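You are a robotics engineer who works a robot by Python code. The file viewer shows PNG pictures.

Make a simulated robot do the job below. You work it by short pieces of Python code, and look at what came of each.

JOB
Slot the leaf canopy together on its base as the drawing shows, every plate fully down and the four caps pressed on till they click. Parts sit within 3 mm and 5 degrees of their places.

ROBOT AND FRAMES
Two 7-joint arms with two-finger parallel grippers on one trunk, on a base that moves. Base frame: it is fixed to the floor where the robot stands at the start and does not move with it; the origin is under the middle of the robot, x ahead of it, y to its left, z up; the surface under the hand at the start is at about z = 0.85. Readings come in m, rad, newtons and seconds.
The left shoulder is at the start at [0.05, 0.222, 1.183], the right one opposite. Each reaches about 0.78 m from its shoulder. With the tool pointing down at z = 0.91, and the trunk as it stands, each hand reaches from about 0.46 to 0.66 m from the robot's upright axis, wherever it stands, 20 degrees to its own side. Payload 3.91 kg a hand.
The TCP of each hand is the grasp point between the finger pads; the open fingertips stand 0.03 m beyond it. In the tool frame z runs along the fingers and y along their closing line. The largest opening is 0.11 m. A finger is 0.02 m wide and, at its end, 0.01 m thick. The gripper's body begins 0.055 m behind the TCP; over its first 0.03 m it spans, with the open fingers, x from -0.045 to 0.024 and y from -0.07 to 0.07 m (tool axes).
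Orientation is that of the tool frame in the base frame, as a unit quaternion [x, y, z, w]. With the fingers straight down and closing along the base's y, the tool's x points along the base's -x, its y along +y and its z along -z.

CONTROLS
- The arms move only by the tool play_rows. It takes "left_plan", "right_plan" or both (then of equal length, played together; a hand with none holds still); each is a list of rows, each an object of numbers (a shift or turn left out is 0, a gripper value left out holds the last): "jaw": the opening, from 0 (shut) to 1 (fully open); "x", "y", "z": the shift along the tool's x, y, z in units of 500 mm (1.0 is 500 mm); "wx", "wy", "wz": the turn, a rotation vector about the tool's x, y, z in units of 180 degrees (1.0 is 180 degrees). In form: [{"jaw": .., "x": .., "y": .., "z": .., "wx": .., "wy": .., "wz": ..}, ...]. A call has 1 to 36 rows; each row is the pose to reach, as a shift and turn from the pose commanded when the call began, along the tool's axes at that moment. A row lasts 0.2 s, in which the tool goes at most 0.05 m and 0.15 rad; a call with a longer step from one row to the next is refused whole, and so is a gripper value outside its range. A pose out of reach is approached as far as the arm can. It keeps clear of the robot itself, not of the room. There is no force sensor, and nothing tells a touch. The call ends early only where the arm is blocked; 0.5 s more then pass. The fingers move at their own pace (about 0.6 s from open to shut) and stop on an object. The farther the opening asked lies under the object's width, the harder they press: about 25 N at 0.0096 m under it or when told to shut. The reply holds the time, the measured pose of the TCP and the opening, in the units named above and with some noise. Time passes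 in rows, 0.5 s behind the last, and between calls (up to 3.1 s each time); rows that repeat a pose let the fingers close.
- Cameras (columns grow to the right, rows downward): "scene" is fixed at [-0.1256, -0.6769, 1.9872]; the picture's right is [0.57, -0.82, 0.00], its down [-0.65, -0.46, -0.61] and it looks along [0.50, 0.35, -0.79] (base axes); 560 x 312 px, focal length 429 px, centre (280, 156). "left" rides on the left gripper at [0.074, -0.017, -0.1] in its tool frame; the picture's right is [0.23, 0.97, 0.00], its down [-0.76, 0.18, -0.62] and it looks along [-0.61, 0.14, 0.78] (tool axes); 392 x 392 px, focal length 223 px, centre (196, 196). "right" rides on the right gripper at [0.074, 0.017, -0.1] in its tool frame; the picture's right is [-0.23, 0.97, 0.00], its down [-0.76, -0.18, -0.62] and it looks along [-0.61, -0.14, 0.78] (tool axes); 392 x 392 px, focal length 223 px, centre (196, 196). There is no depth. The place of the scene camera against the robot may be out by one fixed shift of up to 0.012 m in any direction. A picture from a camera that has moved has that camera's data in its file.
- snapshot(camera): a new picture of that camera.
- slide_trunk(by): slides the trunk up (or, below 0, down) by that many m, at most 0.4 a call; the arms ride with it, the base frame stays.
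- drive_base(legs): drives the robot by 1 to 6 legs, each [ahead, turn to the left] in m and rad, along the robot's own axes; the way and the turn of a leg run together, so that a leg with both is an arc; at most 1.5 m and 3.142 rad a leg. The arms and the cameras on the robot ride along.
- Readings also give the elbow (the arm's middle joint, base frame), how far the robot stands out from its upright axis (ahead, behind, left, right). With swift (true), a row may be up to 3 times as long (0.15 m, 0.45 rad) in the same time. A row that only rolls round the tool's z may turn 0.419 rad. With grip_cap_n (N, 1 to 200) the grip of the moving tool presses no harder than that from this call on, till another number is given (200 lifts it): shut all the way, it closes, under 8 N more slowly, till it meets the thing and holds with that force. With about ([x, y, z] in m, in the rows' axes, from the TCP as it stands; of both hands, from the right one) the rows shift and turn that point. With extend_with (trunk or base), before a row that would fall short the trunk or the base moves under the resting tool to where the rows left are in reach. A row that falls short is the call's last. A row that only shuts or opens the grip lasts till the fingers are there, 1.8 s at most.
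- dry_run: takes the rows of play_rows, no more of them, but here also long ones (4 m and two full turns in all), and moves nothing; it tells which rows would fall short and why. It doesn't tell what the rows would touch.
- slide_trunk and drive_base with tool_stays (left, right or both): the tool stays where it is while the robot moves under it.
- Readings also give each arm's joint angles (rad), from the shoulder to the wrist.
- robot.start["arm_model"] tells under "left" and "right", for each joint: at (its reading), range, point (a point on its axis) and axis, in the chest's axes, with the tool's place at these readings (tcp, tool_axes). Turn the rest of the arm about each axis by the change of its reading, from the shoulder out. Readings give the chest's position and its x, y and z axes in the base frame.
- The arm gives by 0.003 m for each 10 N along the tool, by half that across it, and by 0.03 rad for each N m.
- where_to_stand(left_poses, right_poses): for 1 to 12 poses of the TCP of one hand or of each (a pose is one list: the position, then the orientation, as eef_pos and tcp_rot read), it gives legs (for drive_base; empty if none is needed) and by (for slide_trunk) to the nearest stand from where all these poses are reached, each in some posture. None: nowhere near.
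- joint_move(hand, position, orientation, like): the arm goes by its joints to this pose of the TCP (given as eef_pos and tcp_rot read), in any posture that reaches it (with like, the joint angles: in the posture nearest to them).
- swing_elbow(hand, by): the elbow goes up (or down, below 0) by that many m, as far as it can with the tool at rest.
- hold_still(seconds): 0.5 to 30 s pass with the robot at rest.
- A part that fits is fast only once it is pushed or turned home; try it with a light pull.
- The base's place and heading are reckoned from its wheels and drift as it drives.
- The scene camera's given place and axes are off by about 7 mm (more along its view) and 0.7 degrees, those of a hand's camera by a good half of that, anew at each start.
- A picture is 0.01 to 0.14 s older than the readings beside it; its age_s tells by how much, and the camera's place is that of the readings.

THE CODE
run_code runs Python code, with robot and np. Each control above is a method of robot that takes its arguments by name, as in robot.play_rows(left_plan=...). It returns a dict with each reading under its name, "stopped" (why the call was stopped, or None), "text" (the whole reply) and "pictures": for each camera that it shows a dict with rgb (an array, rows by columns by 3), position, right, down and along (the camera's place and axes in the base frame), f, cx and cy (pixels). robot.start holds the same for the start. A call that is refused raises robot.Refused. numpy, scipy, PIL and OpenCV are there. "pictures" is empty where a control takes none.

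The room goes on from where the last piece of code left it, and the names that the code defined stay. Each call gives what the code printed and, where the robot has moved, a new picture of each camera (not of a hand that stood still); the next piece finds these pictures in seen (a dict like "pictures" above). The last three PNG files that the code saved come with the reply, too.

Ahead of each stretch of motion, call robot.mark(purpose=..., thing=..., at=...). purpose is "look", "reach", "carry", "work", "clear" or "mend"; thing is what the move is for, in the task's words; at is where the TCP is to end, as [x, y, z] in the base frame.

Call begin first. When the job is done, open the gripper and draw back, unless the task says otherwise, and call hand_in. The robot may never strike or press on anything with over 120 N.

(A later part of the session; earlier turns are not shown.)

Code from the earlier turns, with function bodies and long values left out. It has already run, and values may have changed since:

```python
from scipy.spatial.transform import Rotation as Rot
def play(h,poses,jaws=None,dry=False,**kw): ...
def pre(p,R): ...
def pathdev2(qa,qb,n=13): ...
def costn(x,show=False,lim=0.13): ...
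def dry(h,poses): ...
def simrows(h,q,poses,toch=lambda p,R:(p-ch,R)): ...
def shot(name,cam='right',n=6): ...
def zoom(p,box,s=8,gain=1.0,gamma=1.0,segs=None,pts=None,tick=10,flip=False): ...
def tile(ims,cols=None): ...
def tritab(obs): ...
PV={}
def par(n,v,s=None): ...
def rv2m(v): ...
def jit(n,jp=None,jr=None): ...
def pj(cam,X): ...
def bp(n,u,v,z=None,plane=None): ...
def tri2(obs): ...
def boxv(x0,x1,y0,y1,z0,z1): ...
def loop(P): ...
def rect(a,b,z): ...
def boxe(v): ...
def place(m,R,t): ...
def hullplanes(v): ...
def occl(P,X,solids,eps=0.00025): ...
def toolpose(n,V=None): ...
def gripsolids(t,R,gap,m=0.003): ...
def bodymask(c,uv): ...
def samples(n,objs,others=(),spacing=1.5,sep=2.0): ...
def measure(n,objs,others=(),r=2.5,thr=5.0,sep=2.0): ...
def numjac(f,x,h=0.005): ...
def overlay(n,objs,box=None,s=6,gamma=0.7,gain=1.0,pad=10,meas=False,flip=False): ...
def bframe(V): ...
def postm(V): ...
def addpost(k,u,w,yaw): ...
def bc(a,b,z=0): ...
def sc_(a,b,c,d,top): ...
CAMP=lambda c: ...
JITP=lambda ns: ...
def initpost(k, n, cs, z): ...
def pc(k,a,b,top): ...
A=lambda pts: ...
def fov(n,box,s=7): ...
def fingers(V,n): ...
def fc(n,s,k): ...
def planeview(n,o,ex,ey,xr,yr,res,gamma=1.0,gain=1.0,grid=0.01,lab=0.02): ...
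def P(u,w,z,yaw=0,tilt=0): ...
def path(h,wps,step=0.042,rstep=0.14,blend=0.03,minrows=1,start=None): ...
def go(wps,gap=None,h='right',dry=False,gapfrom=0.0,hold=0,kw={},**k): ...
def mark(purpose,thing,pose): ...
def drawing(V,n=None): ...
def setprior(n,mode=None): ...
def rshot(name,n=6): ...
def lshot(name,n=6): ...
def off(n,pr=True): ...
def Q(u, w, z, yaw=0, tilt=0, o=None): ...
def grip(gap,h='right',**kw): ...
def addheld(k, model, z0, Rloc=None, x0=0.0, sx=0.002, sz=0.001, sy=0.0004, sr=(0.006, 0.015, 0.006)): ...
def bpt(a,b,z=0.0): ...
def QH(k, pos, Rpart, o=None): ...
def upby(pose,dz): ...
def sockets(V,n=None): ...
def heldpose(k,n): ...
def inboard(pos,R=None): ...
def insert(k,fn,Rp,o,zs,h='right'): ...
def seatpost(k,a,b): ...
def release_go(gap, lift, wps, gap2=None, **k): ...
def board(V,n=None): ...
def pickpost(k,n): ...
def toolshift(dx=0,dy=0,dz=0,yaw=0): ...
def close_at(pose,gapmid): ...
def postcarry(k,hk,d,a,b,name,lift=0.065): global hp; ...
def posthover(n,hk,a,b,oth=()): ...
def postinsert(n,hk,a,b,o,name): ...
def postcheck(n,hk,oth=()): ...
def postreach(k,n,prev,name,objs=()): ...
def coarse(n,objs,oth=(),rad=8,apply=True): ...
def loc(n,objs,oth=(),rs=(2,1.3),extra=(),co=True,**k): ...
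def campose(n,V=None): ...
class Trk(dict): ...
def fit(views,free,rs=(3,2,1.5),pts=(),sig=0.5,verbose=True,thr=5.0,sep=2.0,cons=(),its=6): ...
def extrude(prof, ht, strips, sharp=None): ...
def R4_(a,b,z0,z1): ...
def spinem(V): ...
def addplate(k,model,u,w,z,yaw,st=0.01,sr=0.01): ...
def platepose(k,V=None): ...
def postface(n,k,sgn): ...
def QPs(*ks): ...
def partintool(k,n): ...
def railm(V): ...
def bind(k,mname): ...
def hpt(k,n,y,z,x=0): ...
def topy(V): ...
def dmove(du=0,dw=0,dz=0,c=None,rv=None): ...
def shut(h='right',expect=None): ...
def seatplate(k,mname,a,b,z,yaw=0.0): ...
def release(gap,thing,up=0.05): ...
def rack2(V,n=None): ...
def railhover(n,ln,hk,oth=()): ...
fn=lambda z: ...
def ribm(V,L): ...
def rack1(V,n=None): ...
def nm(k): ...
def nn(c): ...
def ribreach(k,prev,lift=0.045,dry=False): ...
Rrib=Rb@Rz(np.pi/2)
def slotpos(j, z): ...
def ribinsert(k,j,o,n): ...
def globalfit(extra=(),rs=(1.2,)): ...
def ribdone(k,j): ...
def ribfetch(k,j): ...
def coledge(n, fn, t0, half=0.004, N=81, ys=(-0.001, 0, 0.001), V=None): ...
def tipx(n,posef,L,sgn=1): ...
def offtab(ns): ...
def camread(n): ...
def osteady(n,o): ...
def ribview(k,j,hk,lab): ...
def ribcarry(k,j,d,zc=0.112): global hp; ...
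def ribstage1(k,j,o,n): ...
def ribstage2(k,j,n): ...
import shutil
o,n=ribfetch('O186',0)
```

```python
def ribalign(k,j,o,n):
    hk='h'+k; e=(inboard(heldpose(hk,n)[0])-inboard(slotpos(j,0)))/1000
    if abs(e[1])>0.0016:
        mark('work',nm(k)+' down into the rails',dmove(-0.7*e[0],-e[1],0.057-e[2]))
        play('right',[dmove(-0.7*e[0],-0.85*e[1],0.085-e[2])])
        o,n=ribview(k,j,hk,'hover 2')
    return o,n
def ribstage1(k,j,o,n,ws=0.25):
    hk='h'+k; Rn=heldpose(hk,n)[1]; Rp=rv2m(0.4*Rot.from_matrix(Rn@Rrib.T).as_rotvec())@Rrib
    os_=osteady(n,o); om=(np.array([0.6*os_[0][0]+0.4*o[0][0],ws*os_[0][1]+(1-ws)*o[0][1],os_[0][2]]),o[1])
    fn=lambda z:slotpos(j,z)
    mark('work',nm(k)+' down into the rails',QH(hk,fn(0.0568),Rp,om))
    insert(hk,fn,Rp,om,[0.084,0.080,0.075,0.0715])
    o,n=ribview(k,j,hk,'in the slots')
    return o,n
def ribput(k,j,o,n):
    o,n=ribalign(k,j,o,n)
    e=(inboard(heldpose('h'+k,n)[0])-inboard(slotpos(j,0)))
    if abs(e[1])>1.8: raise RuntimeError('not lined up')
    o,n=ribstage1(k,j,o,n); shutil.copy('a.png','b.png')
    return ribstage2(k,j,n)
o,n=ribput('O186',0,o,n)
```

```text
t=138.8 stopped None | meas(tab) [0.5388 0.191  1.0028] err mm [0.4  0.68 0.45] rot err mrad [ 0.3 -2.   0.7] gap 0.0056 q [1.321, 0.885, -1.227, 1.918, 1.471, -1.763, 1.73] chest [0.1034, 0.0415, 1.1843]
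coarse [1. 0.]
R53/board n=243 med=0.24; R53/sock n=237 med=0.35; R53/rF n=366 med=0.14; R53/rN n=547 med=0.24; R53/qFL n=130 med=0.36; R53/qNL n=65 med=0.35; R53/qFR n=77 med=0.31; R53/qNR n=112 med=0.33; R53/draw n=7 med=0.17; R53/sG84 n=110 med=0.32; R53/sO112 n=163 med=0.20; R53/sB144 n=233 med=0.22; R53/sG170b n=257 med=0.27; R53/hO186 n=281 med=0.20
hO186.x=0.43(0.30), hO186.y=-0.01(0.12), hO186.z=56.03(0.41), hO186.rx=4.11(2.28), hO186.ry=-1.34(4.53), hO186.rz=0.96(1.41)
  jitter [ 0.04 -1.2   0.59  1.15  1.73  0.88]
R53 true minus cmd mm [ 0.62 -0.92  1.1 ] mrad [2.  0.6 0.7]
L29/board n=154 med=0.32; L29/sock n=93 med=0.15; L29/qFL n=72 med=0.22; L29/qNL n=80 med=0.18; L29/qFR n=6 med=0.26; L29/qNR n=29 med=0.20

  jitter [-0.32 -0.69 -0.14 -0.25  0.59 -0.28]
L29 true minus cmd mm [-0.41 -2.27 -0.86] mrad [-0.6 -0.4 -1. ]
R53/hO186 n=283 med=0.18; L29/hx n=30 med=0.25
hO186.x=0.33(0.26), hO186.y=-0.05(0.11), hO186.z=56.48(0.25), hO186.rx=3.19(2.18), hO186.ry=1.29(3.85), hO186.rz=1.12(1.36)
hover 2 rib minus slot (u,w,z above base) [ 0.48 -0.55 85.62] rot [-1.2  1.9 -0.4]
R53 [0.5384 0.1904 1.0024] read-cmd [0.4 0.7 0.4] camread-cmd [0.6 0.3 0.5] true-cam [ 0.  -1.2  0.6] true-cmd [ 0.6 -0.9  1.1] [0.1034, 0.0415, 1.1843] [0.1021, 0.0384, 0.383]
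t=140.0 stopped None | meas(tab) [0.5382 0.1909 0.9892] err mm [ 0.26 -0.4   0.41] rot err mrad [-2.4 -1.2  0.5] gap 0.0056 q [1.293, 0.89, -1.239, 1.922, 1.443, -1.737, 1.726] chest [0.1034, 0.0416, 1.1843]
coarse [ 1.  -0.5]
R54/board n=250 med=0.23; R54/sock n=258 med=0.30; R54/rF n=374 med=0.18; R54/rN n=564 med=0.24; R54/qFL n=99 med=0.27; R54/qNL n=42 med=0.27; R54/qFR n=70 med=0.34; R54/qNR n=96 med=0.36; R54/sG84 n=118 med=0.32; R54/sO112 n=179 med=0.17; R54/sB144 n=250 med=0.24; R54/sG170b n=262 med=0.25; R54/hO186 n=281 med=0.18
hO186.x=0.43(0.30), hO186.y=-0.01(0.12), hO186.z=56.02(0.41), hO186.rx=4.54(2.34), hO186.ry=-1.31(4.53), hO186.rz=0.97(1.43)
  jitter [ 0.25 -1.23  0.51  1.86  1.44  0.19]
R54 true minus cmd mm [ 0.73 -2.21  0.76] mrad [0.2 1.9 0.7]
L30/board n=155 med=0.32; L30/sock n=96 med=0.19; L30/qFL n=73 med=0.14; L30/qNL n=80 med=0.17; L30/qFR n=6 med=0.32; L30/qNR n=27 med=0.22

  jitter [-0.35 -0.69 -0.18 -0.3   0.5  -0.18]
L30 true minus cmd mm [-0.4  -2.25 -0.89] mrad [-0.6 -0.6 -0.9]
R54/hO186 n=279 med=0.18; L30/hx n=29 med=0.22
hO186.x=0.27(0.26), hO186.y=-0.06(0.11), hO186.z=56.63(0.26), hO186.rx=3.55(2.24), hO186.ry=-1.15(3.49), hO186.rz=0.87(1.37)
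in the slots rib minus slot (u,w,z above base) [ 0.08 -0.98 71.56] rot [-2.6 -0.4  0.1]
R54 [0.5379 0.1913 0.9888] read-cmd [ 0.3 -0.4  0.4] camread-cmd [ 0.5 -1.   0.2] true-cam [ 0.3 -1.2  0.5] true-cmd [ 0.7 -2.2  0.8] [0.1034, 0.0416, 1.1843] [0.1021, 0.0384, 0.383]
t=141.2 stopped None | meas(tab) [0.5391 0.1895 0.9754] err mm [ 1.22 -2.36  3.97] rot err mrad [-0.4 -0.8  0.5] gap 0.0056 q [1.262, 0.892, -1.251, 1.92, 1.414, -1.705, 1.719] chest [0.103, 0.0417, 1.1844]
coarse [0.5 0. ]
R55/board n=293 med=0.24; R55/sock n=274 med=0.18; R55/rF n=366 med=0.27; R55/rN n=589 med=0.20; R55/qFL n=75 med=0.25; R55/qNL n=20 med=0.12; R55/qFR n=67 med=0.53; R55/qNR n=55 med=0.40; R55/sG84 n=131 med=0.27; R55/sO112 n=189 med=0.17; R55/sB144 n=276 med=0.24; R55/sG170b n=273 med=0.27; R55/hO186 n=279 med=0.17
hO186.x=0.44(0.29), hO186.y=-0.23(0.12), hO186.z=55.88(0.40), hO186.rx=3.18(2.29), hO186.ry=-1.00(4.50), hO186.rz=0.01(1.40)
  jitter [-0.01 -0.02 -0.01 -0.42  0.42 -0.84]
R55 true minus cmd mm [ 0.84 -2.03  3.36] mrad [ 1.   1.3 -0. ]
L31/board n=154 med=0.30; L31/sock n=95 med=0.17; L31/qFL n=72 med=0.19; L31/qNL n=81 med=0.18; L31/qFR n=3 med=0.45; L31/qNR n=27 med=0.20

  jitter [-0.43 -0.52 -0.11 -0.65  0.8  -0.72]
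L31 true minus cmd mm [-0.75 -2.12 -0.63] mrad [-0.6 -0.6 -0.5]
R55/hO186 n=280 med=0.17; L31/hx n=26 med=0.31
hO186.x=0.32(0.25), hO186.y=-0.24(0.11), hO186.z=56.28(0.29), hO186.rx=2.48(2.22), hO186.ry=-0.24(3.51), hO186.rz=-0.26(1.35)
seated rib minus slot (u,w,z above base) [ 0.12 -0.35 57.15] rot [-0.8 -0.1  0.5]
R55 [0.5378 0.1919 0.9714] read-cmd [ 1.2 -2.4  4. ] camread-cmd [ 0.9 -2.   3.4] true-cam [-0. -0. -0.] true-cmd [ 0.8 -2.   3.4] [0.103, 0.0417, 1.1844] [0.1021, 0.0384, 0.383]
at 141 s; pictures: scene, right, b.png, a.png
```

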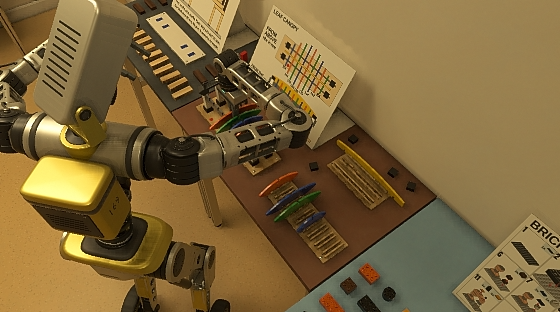

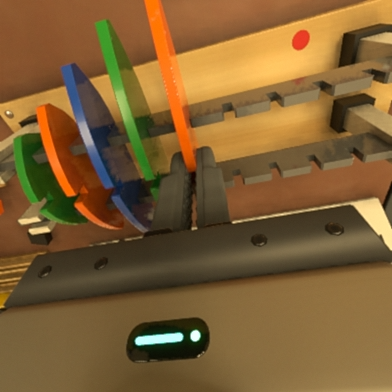

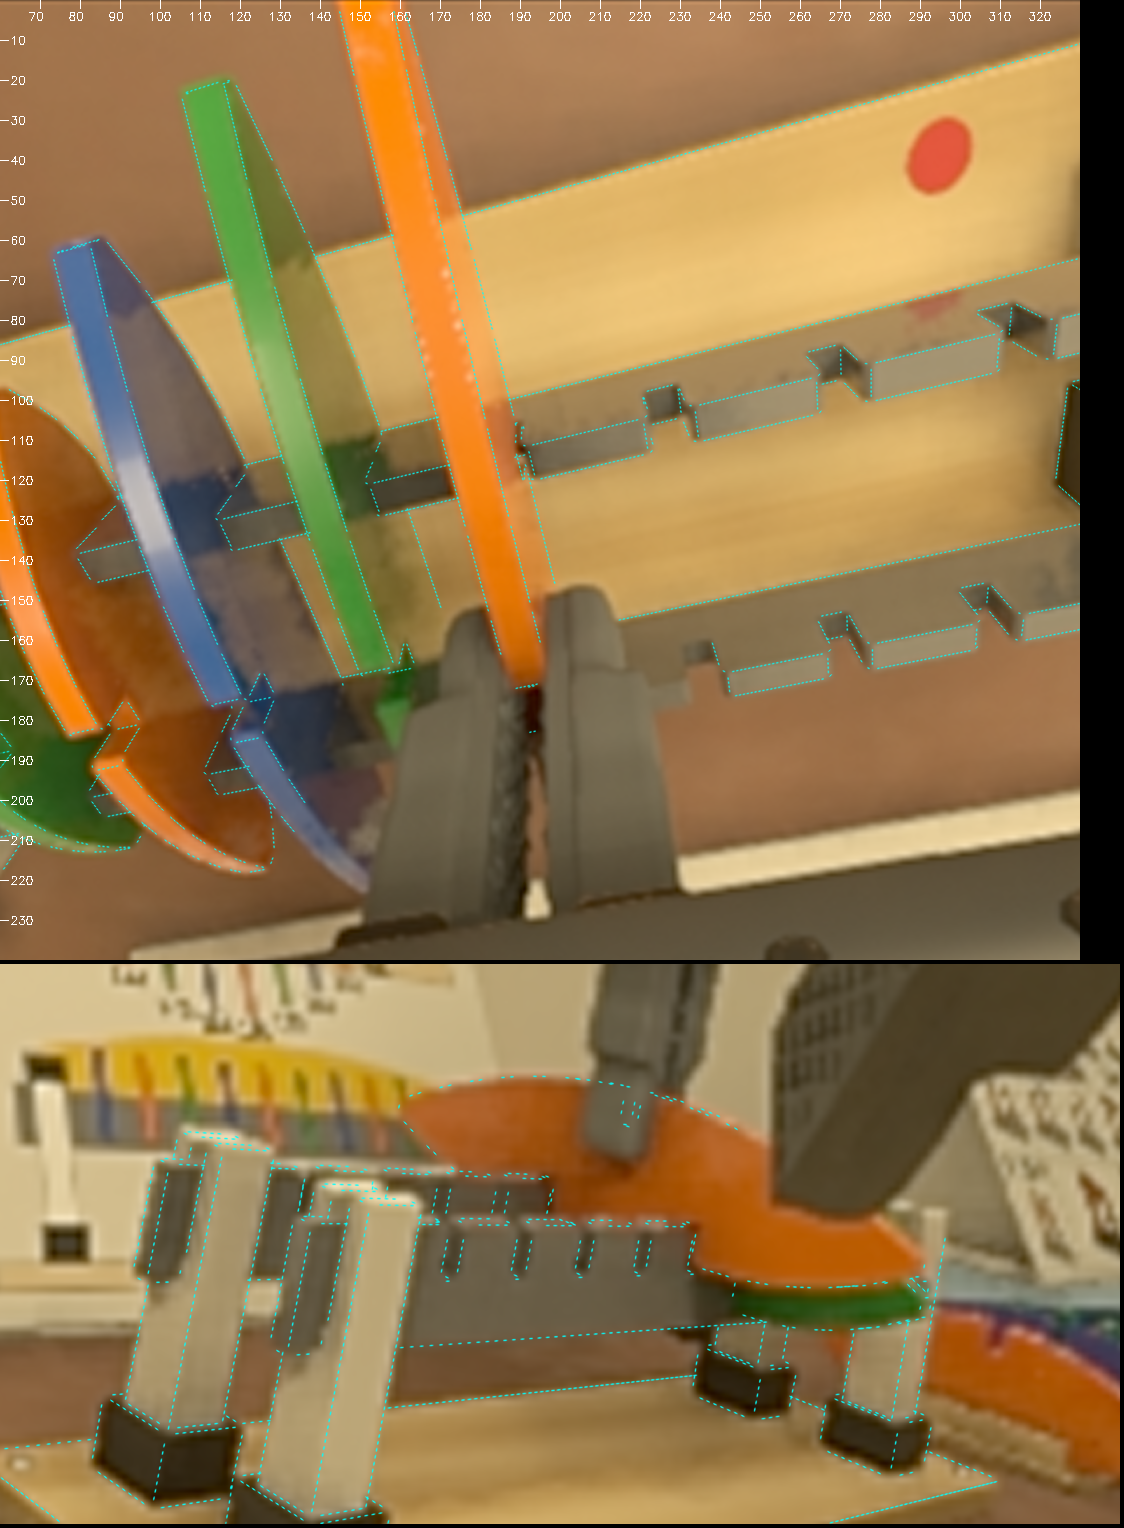

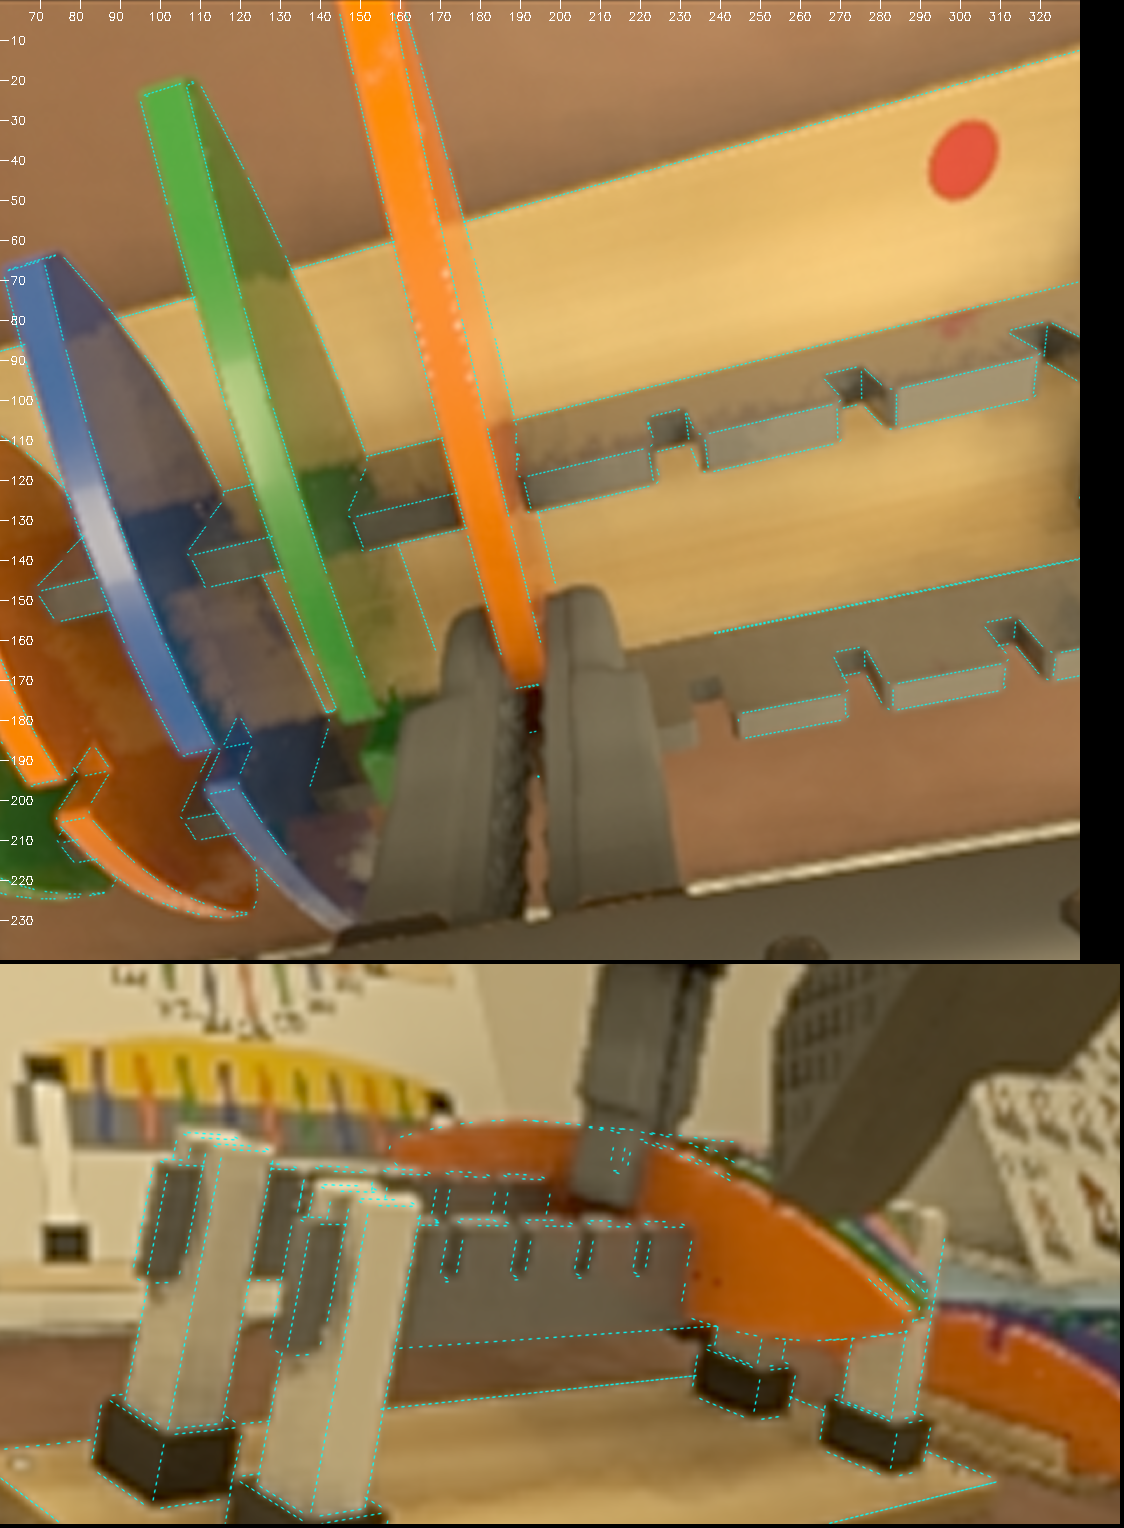

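```python
OP=(np.array([-0.0006,0.0017,0.0]),np.eye(3)); OR=(np.array([-0.0008,0.0012,0.0004]),np.eye(3))
ribdone('O186',0); o,n=ribfetch('B184',1)
```

```text
t=142.0 stopped None | meas(tab) [0.5387 0.1896 0.9708] err mm [ 0.87 -2.27 -0.63] rot err mrad [-2.4 -1.2  0.5] gap 0.0155 q [1.258, 0.892, -1.255, 1.92, 1.408, -1.7, 1.719] chest [0.1034, 0.0417, 1.1843]
t=145.1 stopped None | meas(tab) [ 0.5207 -0.1406  0.913 ] err mm [ 0.56 -1.26  0.96] rot err mrad [ 0.3 -2.   0.1] gap 0.0203 q [1.138, 2.077, -1.642, 2.292, 1.421, -1.093, 0.976] chest [0.1033, 0.0416, 1.1855]
coarse [-1.  -0.5]
R56/O144 n=297 med=0.27; R56/B184 n=357 med=0.25; R56/G170a n=243 med=0.26; R56/B104 n=162 med=0.29; R56/rack1 n=854 med=0.26

  jitter [ 0.54  0.59 -0.08 -0.26  0.28  0.4 ]
R56 true minus cmd mm [ 1.27 -0.52  0.6 ] mrad [ 1.3 -1.4  0.3]
rib in tool [ 0.5411 -0.7561 56.9949] [1.7406 0.1588 0.2903]
t=145.6 stopped None | meas(tab) [ 0.5208 -0.1405  0.9129] err mm [ 0.62 -1.13  0.86] rot err mrad [ 0.3 -2.   0.1] gap 0.0054 q [1.138, 2.077, -1.642, 2.292, 1.421, -1.093, 0.977] chest [0.1034, 0.0416, 1.1855]
coarse [-1.5 -0.5]
R57/O144 n=305 med=0.25; R57/G170a n=251 med=0.25; R57/B104 n=161 med=0.32; R57/rack1 n=917 med=0.27

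  jitter [ 0.47  0.7  -0.18 -0.54  0.16  0.53]
R57 true minus cmd mm [ 1.27 -0.32  0.4 ] mrad [ 0.9 -1.5  0.6]
rib in tool after closing [ 0.5457 -0.9335 56.7962]
R57 [ 0.5202 -0.1393  0.912 ] read-cmd [ 0.6 -1.1  0.9] camread-cmd [ 0.8 -1.   0.6] true-cam [ 0.5  0.7 -0.2] true-cmd [ 1.3 -0.3  0.4] [0.1034, 0.0416, 1.1855] [0.1021, 0.0384, 0.383]
t=149.0 stopped None | meas(tab) [0.538  0.2184 1.0047] err mm [-0.41 -1.6   0.05] rot err mrad [ 2.6 -3.6  0.7] gap 0.0054 q [1.323, 0.789, -1.227, 1.836, 1.442, -1.773, 1.737] chest [0.1022, 0.0407, 1.187]
coarse [0.5 0. ]
R58/board n=232 med=0.23; R58/sock n=216 med=0.25; R58/rF n=294 med=0.16; R58/rN n=466 med=0.23; R58/qFL n=156 med=0.26; R58/qNL n=163 med=0.28; R58/qFR n=67 med=0.34; R58/qNR n=25 med=0.39; R58/draw n=8 med=0.20; R58/sG84 n=92 med=0.27; R58/sO112 n=153 med=0.20; R58/sB144 n=234 med=0.23; R58/sG170b n=272 med=0.21; R58/sO186 n=289 med=0.31; R58/hB184 n=278 med=0.28
hB184.x=0.33(0.41), hB184.y=-0.46(0.11), hB184.z=57.16(0.44), hB184.rx=2.74(2.21), hB184.ry=-1.49(4.77), hB184.rz=-2.46(1.45)
  jitter [ 0.19  0.41  0.39 -2.03  1.08 -1.64]
R58 true minus cmd mm [-0.31 -0.78  0.47] mrad [ 1.2 -1.9  0.2]
L32/board n=155 med=0.29; L32/sock n=95 med=0.18; L32/qFL n=70 med=0.16; L32/qNL n=80 med=0.16; L32/qFR n=5 med=0.28; L32/qNR n=23 med=0.21

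  jitter [-0.33 -0.68 -0.19 -0.27  0.55 -0.09]
L32 true minus cmd mm [-0.44 -2.22 -0.87] mrad [-0.6 -0.5 -0.8]
R58/hB184 n=279 med=0.27; L32/hx n=31 med=0.30
hB184.x=0.52(0.37), hB184.y=-0.50(0.11), hB184.z=57.41(0.26), hB184.rx=2.50(2.15), hB184.ry=-0.25(4.08), hB184.rz=-2.05(1.42)
hover rib minus slot (u,w,z above base) [-0.78  0.69 86.35] rot [-1.3 -2.2  2.2]
R58 [0.5384 0.22   1.0047] read-cmd [-0.4 -1.6  0. ] camread-cmd [-0.5 -1.2  0.1] true-cam [0.2 0.4 0.4] true-cmd [-0.3 -0.8  0.5] [0.1022, 0.0407, 1.187] [0.1021, 0.0384, 0.383]
at 149 s; pictures: scene, right, b.png, a.png
```

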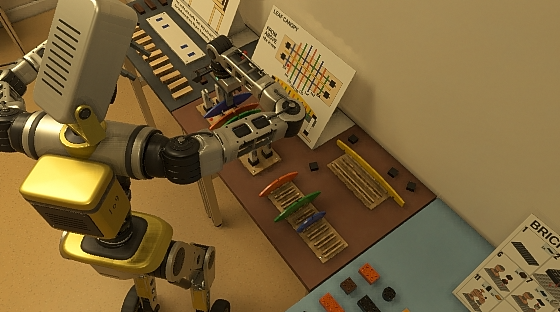

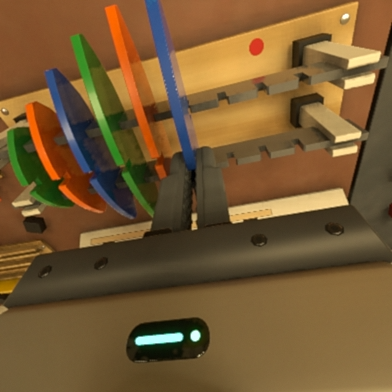

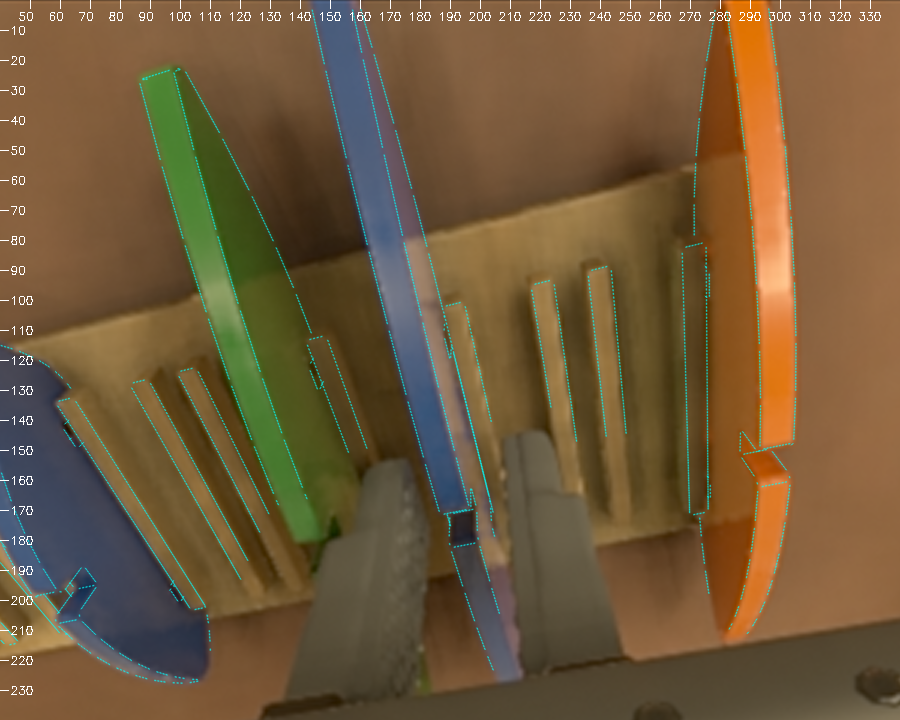

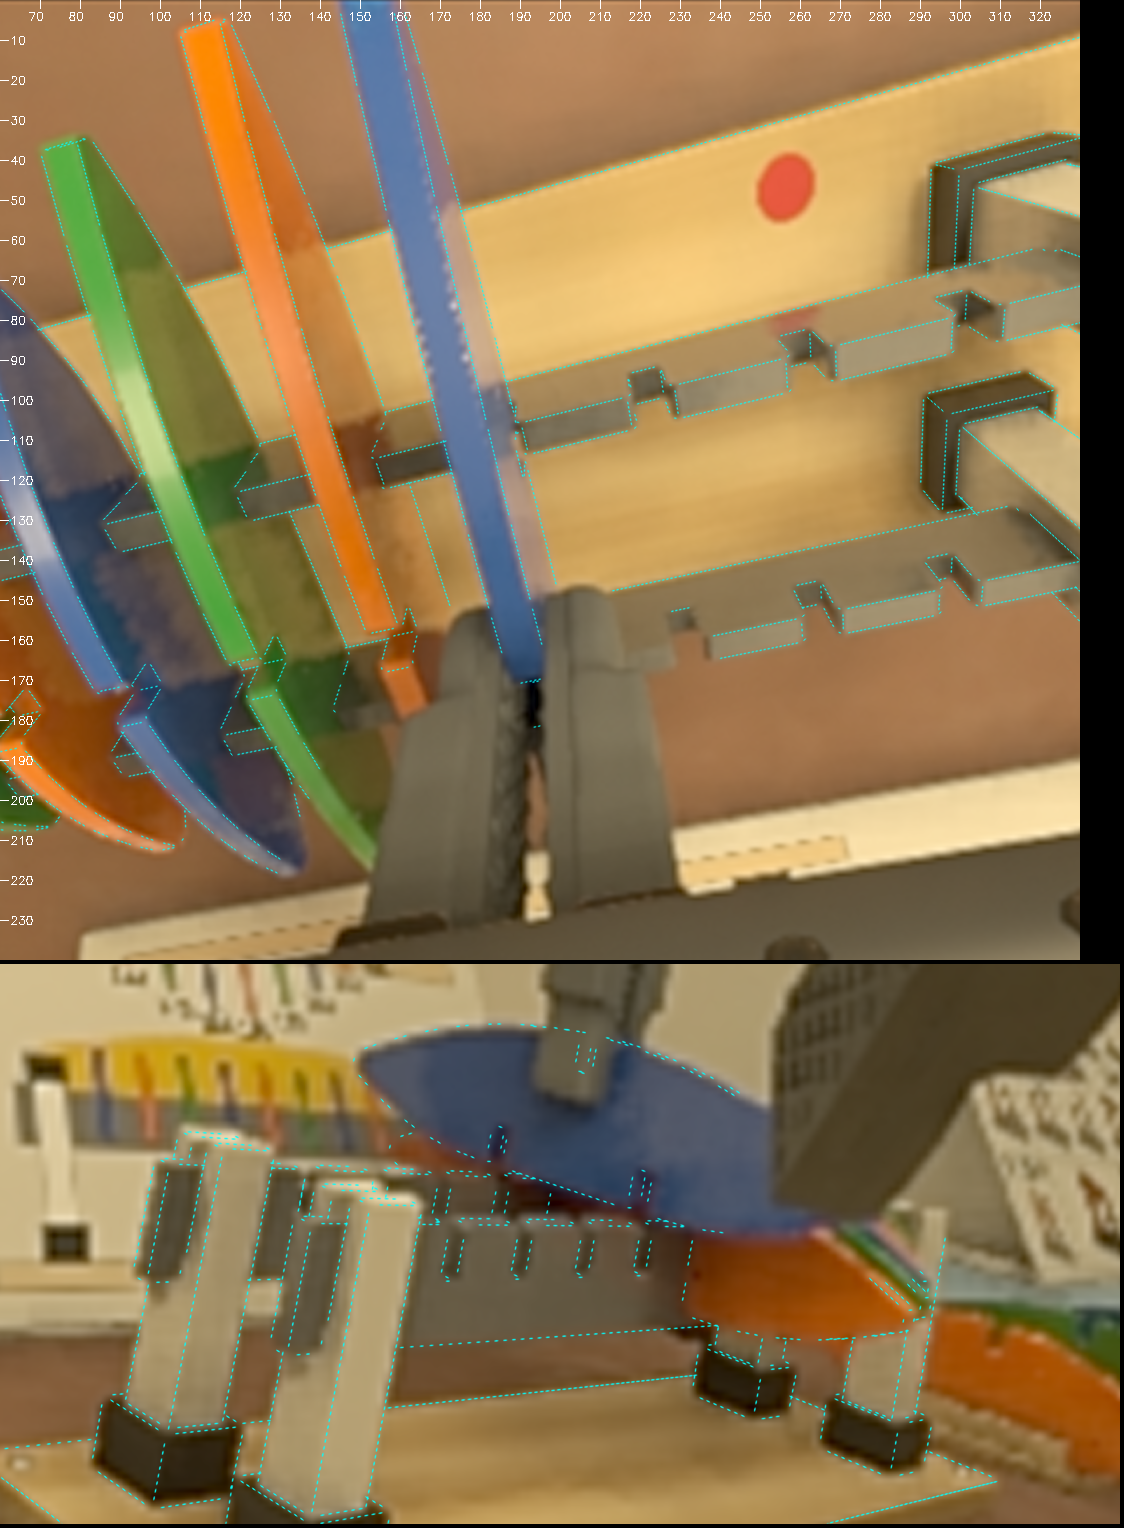

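```python
o,n=ribput('B184',1,o,n)
```

```text
t=150.1 stopped None | meas(tab) [0.5392 0.2168 0.9902] err mm [ 0.59 -2.51  0.16] rot err mrad [ 1.9 -4.9  2. ] gap 0.0054 q [1.295, 0.796, -1.239, 1.84, 1.414, -1.745, 1.73] chest [0.1023, 0.0408, 1.1869]
coarse [-0.5  0.5]
R59/board n=221 med=0.22; R59/sock n=227 med=0.41; R59/rF n=294 med=0.16; R59/rN n=471 med=0.24; R59/qFL n=171 med=0.25; R59/qNL n=162 med=0.25; R59/qFR n=59 med=0.42; R59/qNR n=8 med=0.24; R59/sG84 n=76 med=0.29; R59/sO112 n=164 med=0.23; R59/sB144 n=253 med=0.19; R59/sG170b n=300 med=0.20; R59/sO186 n=301 med=0.39; R59/hB184 n=278 med=0.28
hB184.x=0.32(0.41), hB184.y=-0.46(0.11), hB184.z=57.14(0.44), hB184.rx=3.15(2.22), hB184.ry=-1.44(4.77), hB184.rz=-1.58(1.47)
  jitter [ 0.02  1.15  0.42 -1.47  3.   -1.74]
R59 true minus cmd mm [ 0.84 -1.49  0.43] mrad [ 0.4 -1.8  1. ]
L33/board n=154 med=0.30; L33/sock n=95 med=0.21; L33/qFL n=72 med=0.14; L33/qNL n=79 med=0.18; L33/qFR n=2 med=0.34; L33/qNR n=27 med=0.17

  jitter [-0.17 -0.46 -0.13 -0.58  1.05 -0.35]
L33 true minus cmd mm [-0.18 -1.97 -0.95] mrad [-1.   0.1 -1.1]
R59/hB184 n=282 med=0.25; L33/hx n=31 med=0.26
hB184.x=0.62(0.38), hB184.y=-0.50(0.10), hB184.z=57.72(0.28), hB184.rx=2.82(2.15), hB184.ry=-2.29(3.45), hB184.rz=-1.99(1.40)
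in the slots rib minus slot (u,w,z above base) [ 0.39 -0.7  71.39] rot [-1.7 -2.8  1.6]
R59 [0.5386 0.2193 0.99  ] read-cmd [ 0.6 -2.5  0.2] camread-cmd [ 0.8 -2.6  0. ] true-cam [0.  1.1 0.4] true-cmd [ 0.8 -1.5  0.4] [0.1023, 0.0408, 1.1869] [0.1021, 0.0384, 0.383]
t=151.4 stopped None | meas(tab) [0.5387 0.2186 0.9774] err mm [ 0.44 -1.07  4.55] rot err mrad [ 3.5 -2.6  2. ] gap 0.0054 q [1.265, 0.796, -1.251, 1.831, 1.388, -1.714, 1.719] chest [0.1025, 0.0405, 1.187]
coarse [ 0.5 -0.5]
R60/board n=270 med=0.16; R60/sock n=236 med=0.23; R60/rF n=280 med=0.17; R60/rN n=504 med=0.31; R60/qFL n=181 med=0.33; R60/qNL n=136 med=0.48; R60/qFR n=37 med=0.51; R60/sG84 n=56 med=0.40; R60/sO112 n=162 med=0.23; R60/sB144 n=262 med=0.22; R60/sG170b n=336 med=0.22; R60/sO186 n=308 med=0.53; R60/hB184 n=276 med=0.27
hB184.x=0.34(0.43), hB184.y=-0.48(0.12), hB184.z=57.14(0.45), hB184.rx=3.18(2.25), hB184.ry=-1.78(4.80), hB184.rz=-1.40(1.47)
  jitter [ 0.9  -0.09 -0.51 -2.49  2.26 -1.17]
R60 true minus cmd mm [ 1.29 -1.42  2.96] mrad [ 2.5 -0.4  2. ]
L34/board n=154 med=0.33; L34/sock n=97 med=0.20; L34/qFL n=72 med=0.22; L34/qNL n=79 med=0.19; L34/qFR n=5 med=0.43; L34/qNR n=26 med=0.23

  jitter [-0.29 -0.75 -0.01 -0.41  0.53 -0.5 ]
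L34 true minus cmd mm [-1.4  -2.11 -0.52] mrad [-0.9 -0.6 -0.1]
R60/hB184 n=277 med=0.24; L34/hx n=25 med=0.22
hB184.x=0.57(0.37), hB184.y=-0.51(0.11), hB184.z=57.40(0.28), hB184.rx=3.22(2.18), hB184.ry=-3.49(3.33), hB184.rz=-1.58(1.40)
seated rib minus slot (u,w,z above base) [ 0.52 -0.11 57.06] rot [-0.  -2.6  2.2]
R60 [0.5383 0.2197 0.9728] read-cmd [ 0.4 -1.1  4.6] camread-cmd [ 0.4 -1.3  3.5] true-cam [ 0.9 -0.1 -0.5] true-cmd [ 1.3 -1.4  3. ] [0.1025, 0.0405, 1.187] [0.1021, 0.0384, 0.383]
at 151 s; pictures: scene, right, b.png, a.png
```

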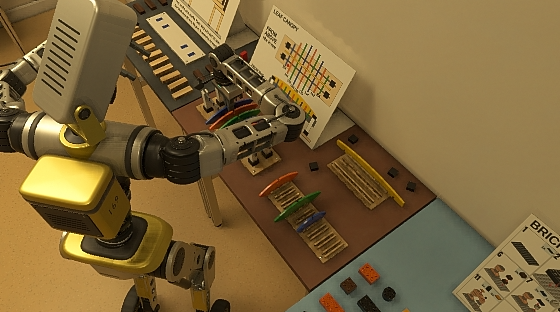

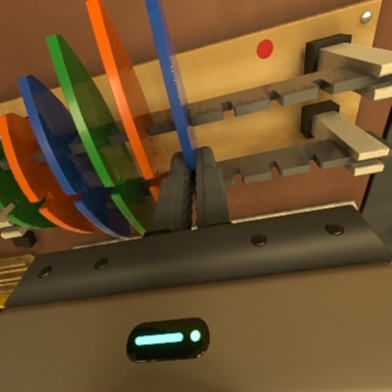

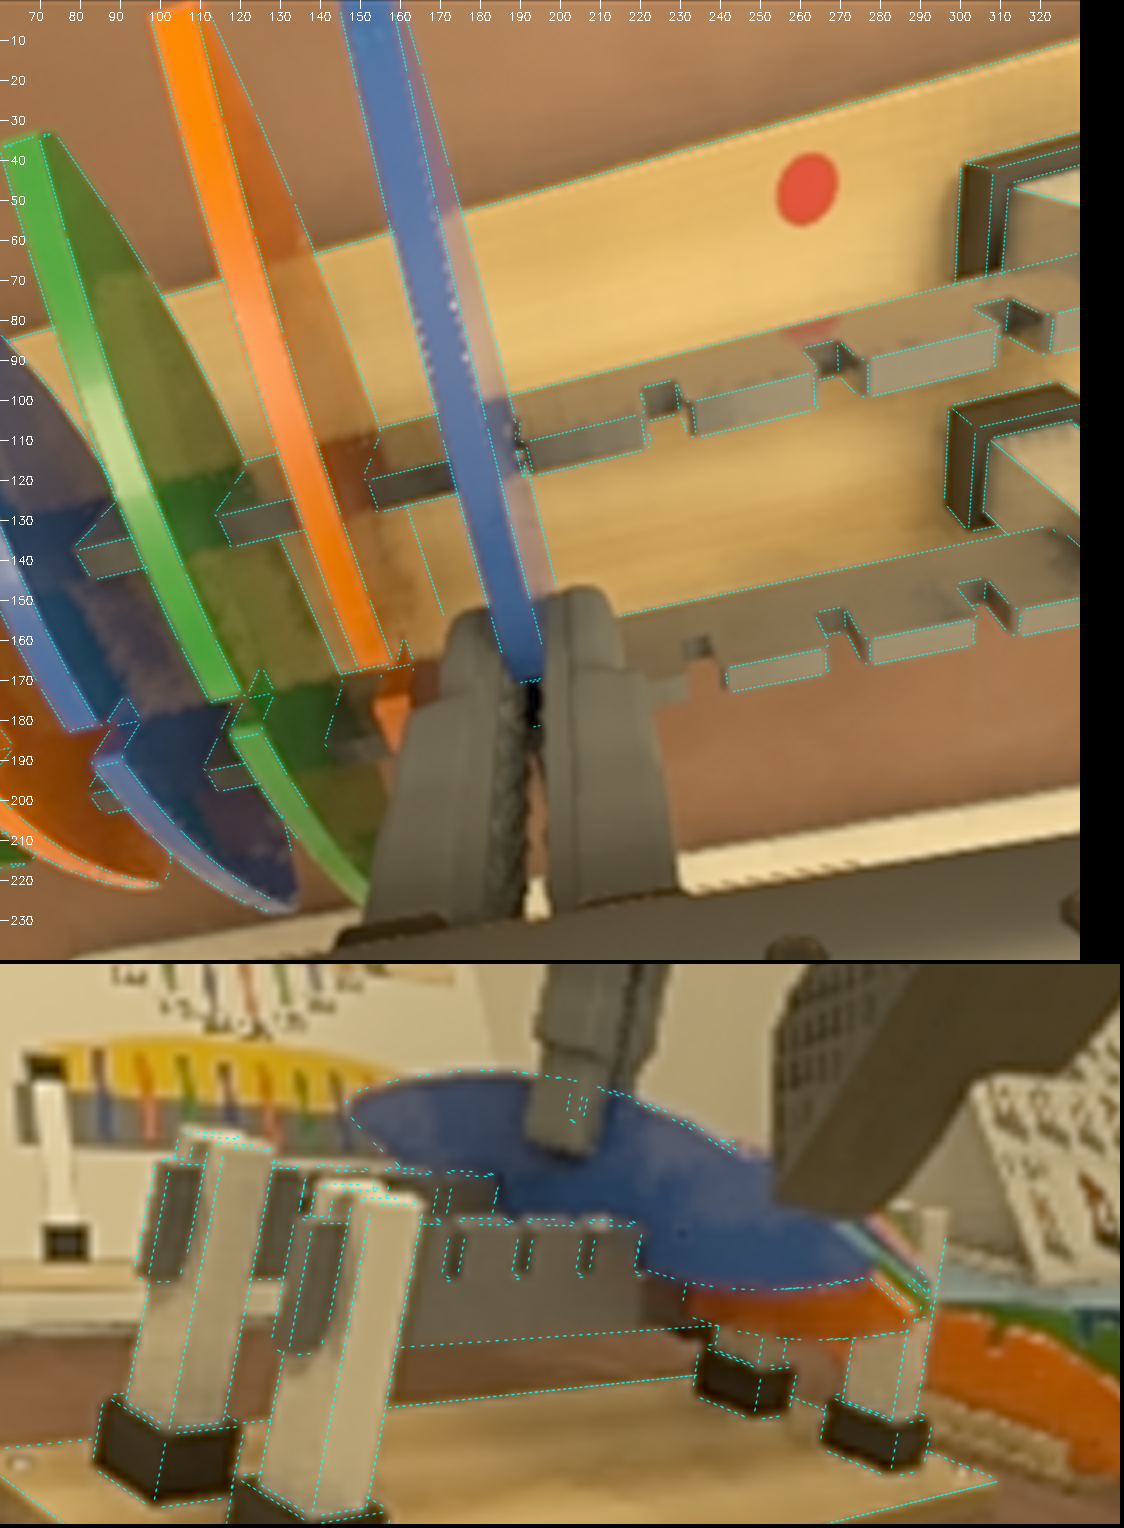

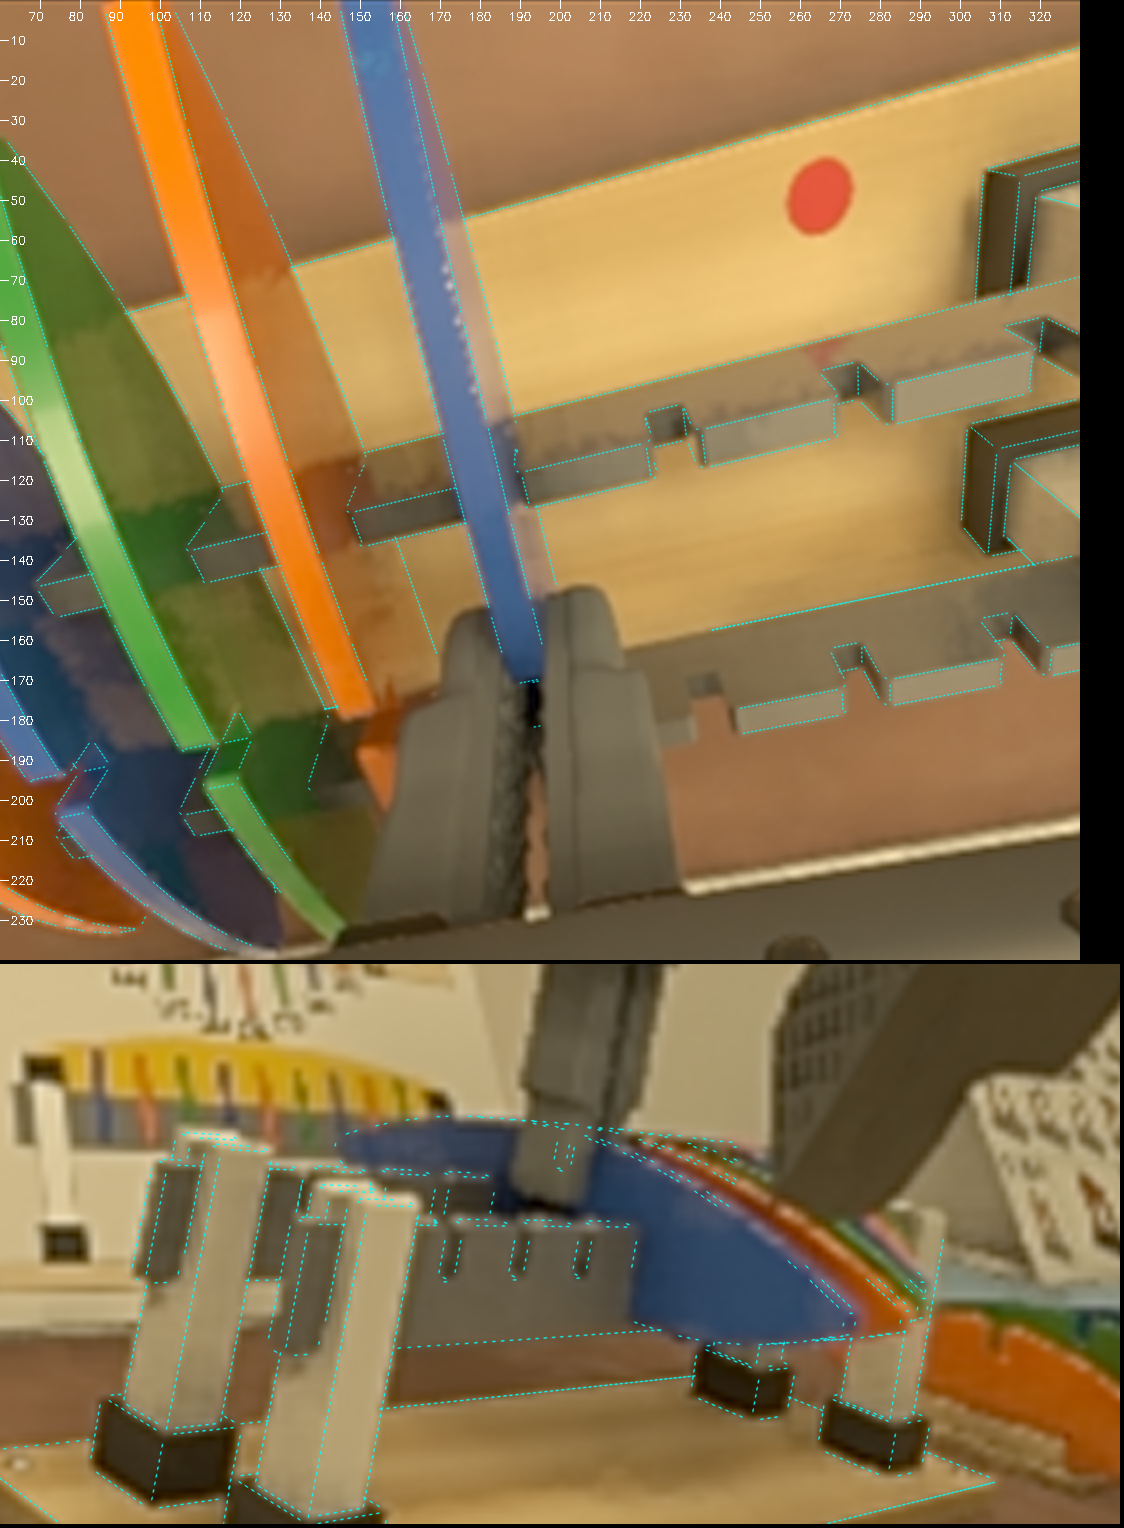

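```python
OP=(np.array([-0.0005,0.0012,0.0]),np.eye(3)); OR=(np.array([-0.001,0.0008,0.0]),np.eye(3))
ribdone('B184',1); o,n=ribfetch('G170a',2)
```

```text
t=152.0 stopped None | meas(tab) [0.5392 0.2185 0.9726] err mm [ 0.92 -1.22 -0.25] rot err mrad [ 1.2 -1.   2. ] gap 0.0155 q [1.262, 0.796, -1.253, 1.831, 1.384, -1.71, 1.719] chest [0.1025, 0.0414, 1.1872]
t=155.2 stopped None | meas(tab) [ 0.5194 -0.1734  0.9111] err mm [-0.31 -1.66 -0.49] rot err mrad [ 2.   0.3 -0.5] gap 0.0204 q [1.187, 2.164, -1.714, 2.248, 1.445, -1.075, 0.831] chest [0.1039, 0.041, 1.1852]
coarse [ 0.  -0.5]
R61/O144 n=316 med=0.28; R61/G170a n=311 med=0.36; R61/B104 n=129 med=0.23; R61/rack1 n=1245 med=0.26

  jitter [ 0.4   0.04 -0.2  -1.49 -0.1   0.08]
R61 true minus cmd mm [ 0.35 -1.73 -0.66] mrad [1.  0.8 0.3]
rib in tool [-0.693   0.8768 55.3384] [ 2.2099 -0.3449  0.3041]
t=155.8 stopped None | meas(tab) [ 0.5195 -0.1728  0.9115] err mm [-0.2  -1.09 -0.09] rot err mrad [ 2.   0.3 -0.5] gap 0.0053 q [1.187, 2.164, -1.712, 2.248, 1.447, -1.075, 0.831] chest [0.1039, 0.041, 1.1852]
coarse [ 0.  -0.5]
R62/O144 n=320 med=0.30; R62/B104 n=142 med=0.19; R62/rack1 n=1311 med=0.24

  jitter [ 0.42  0.35 -0.32 -2.53 -0.34 -0.84]
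R62 true minus cmd mm [ 0.51 -0.86 -0.41] mrad [ 0.5  0.2 -0.7]
rib in tool after closing [-0.4957  0.0406 55.5913]
R62 [ 0.5197 -0.1717  0.9116] read-cmd [-0.2 -1.1 -0.1] camread-cmd [ 0.1 -1.2 -0.1] true-cam [ 0.4  0.3 -0.3] true-cmd [ 0.5 -0.9 -0.4] [0.1039, 0.041, 1.1852] [0.1021, 0.0384, 0.383]
t=159.5 stopped None | meas(tab) [0.5371 0.2462 1.0025] err mm [-0.49 -1.33 -0.95] rot err mrad [2.  0.3 0.7] gap 0.0052 q [1.403, 0.714, -1.319, 1.747, 1.47, -1.73, 1.742] chest [0.1027, 0.0409, 1.1837]
coarse [ 1.  -0.5]
R63/board n=187 med=0.14; R63/sock n=186 med=0.30; R63/rF n=199 med=0.14; R63/rN n=378 med=0.29; R63/qFL n=141 med=0.43; R63/qNL n=151 med=0.44; R63/qFR n=32 med=0.35; R63/draw n=4 med=0.08; R63/sG84 n=39 med=0.44; R63/sO112 n=126 med=0.22; R63/sB144 n=220 med=0.26; R63/sG170b n=279 med=0.26; R63/sO186 n=305 med=0.35; R63/sB184 n=272 med=0.26; R63/hG170a n=260 med=0.31
hG170a.x=-0.24(0.15), hG170a.y=-0.42(0.12), hG170a.z=55.50(0.38), hG170a.rx=1.74(2.33), hG170a.ry=-0.64(4.64), hG170a.rz=-0.69(1.62)
  jitter [ 0.26  0.02  0.74 -2.68  1.17 -1.15]
R63 true minus cmd mm [-0.54 -1.34  0.21] mrad [0.2 1.  0.9]
L35/board n=155 med=0.33; L35/sock n=98 med=0.20; L35/qFL n=70 med=0.21; L35/qNL n=80 med=0.22; L35/qFR n=5 med=0.22; L35/qNR n=26 med=0.22

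  jitter [-0.68 -1.18 -0.51  0.39  0.92 -0.72]
L35 true minus cmd mm [-0.67 -1.89 -0.45] mrad [-0.5 -0.1 -0.3]
R63/hG170a n=259 med=0.29; L35/hx n=33 med=0.21
hG170a.x=-0.16(0.13), hG170a.y=-0.47(0.11), hG170a.z=55.97(0.22), hG170a.rx=1.25(2.27), hG170a.ry=0.07(3.72), hG170a.rz=-0.63(1.56)
hover rib minus slot (u,w,z above base) [-1.43 -0.41 86.34] rot [-1.1  1.1  1.5]
R63 [0.5376 0.2475 1.0034] read-cmd [-0.5 -1.3 -0.9] camread-cmd [-0.8 -1.4 -0.5] true-cam [0.3 0.  0.7] true-cmd [-0.5 -1.3  0.2] [0.1027, 0.0409, 1.1837] [0.1021, 0.0384, 0.383]
at 159 s; pictures: scene, right, b.png, a.png
```

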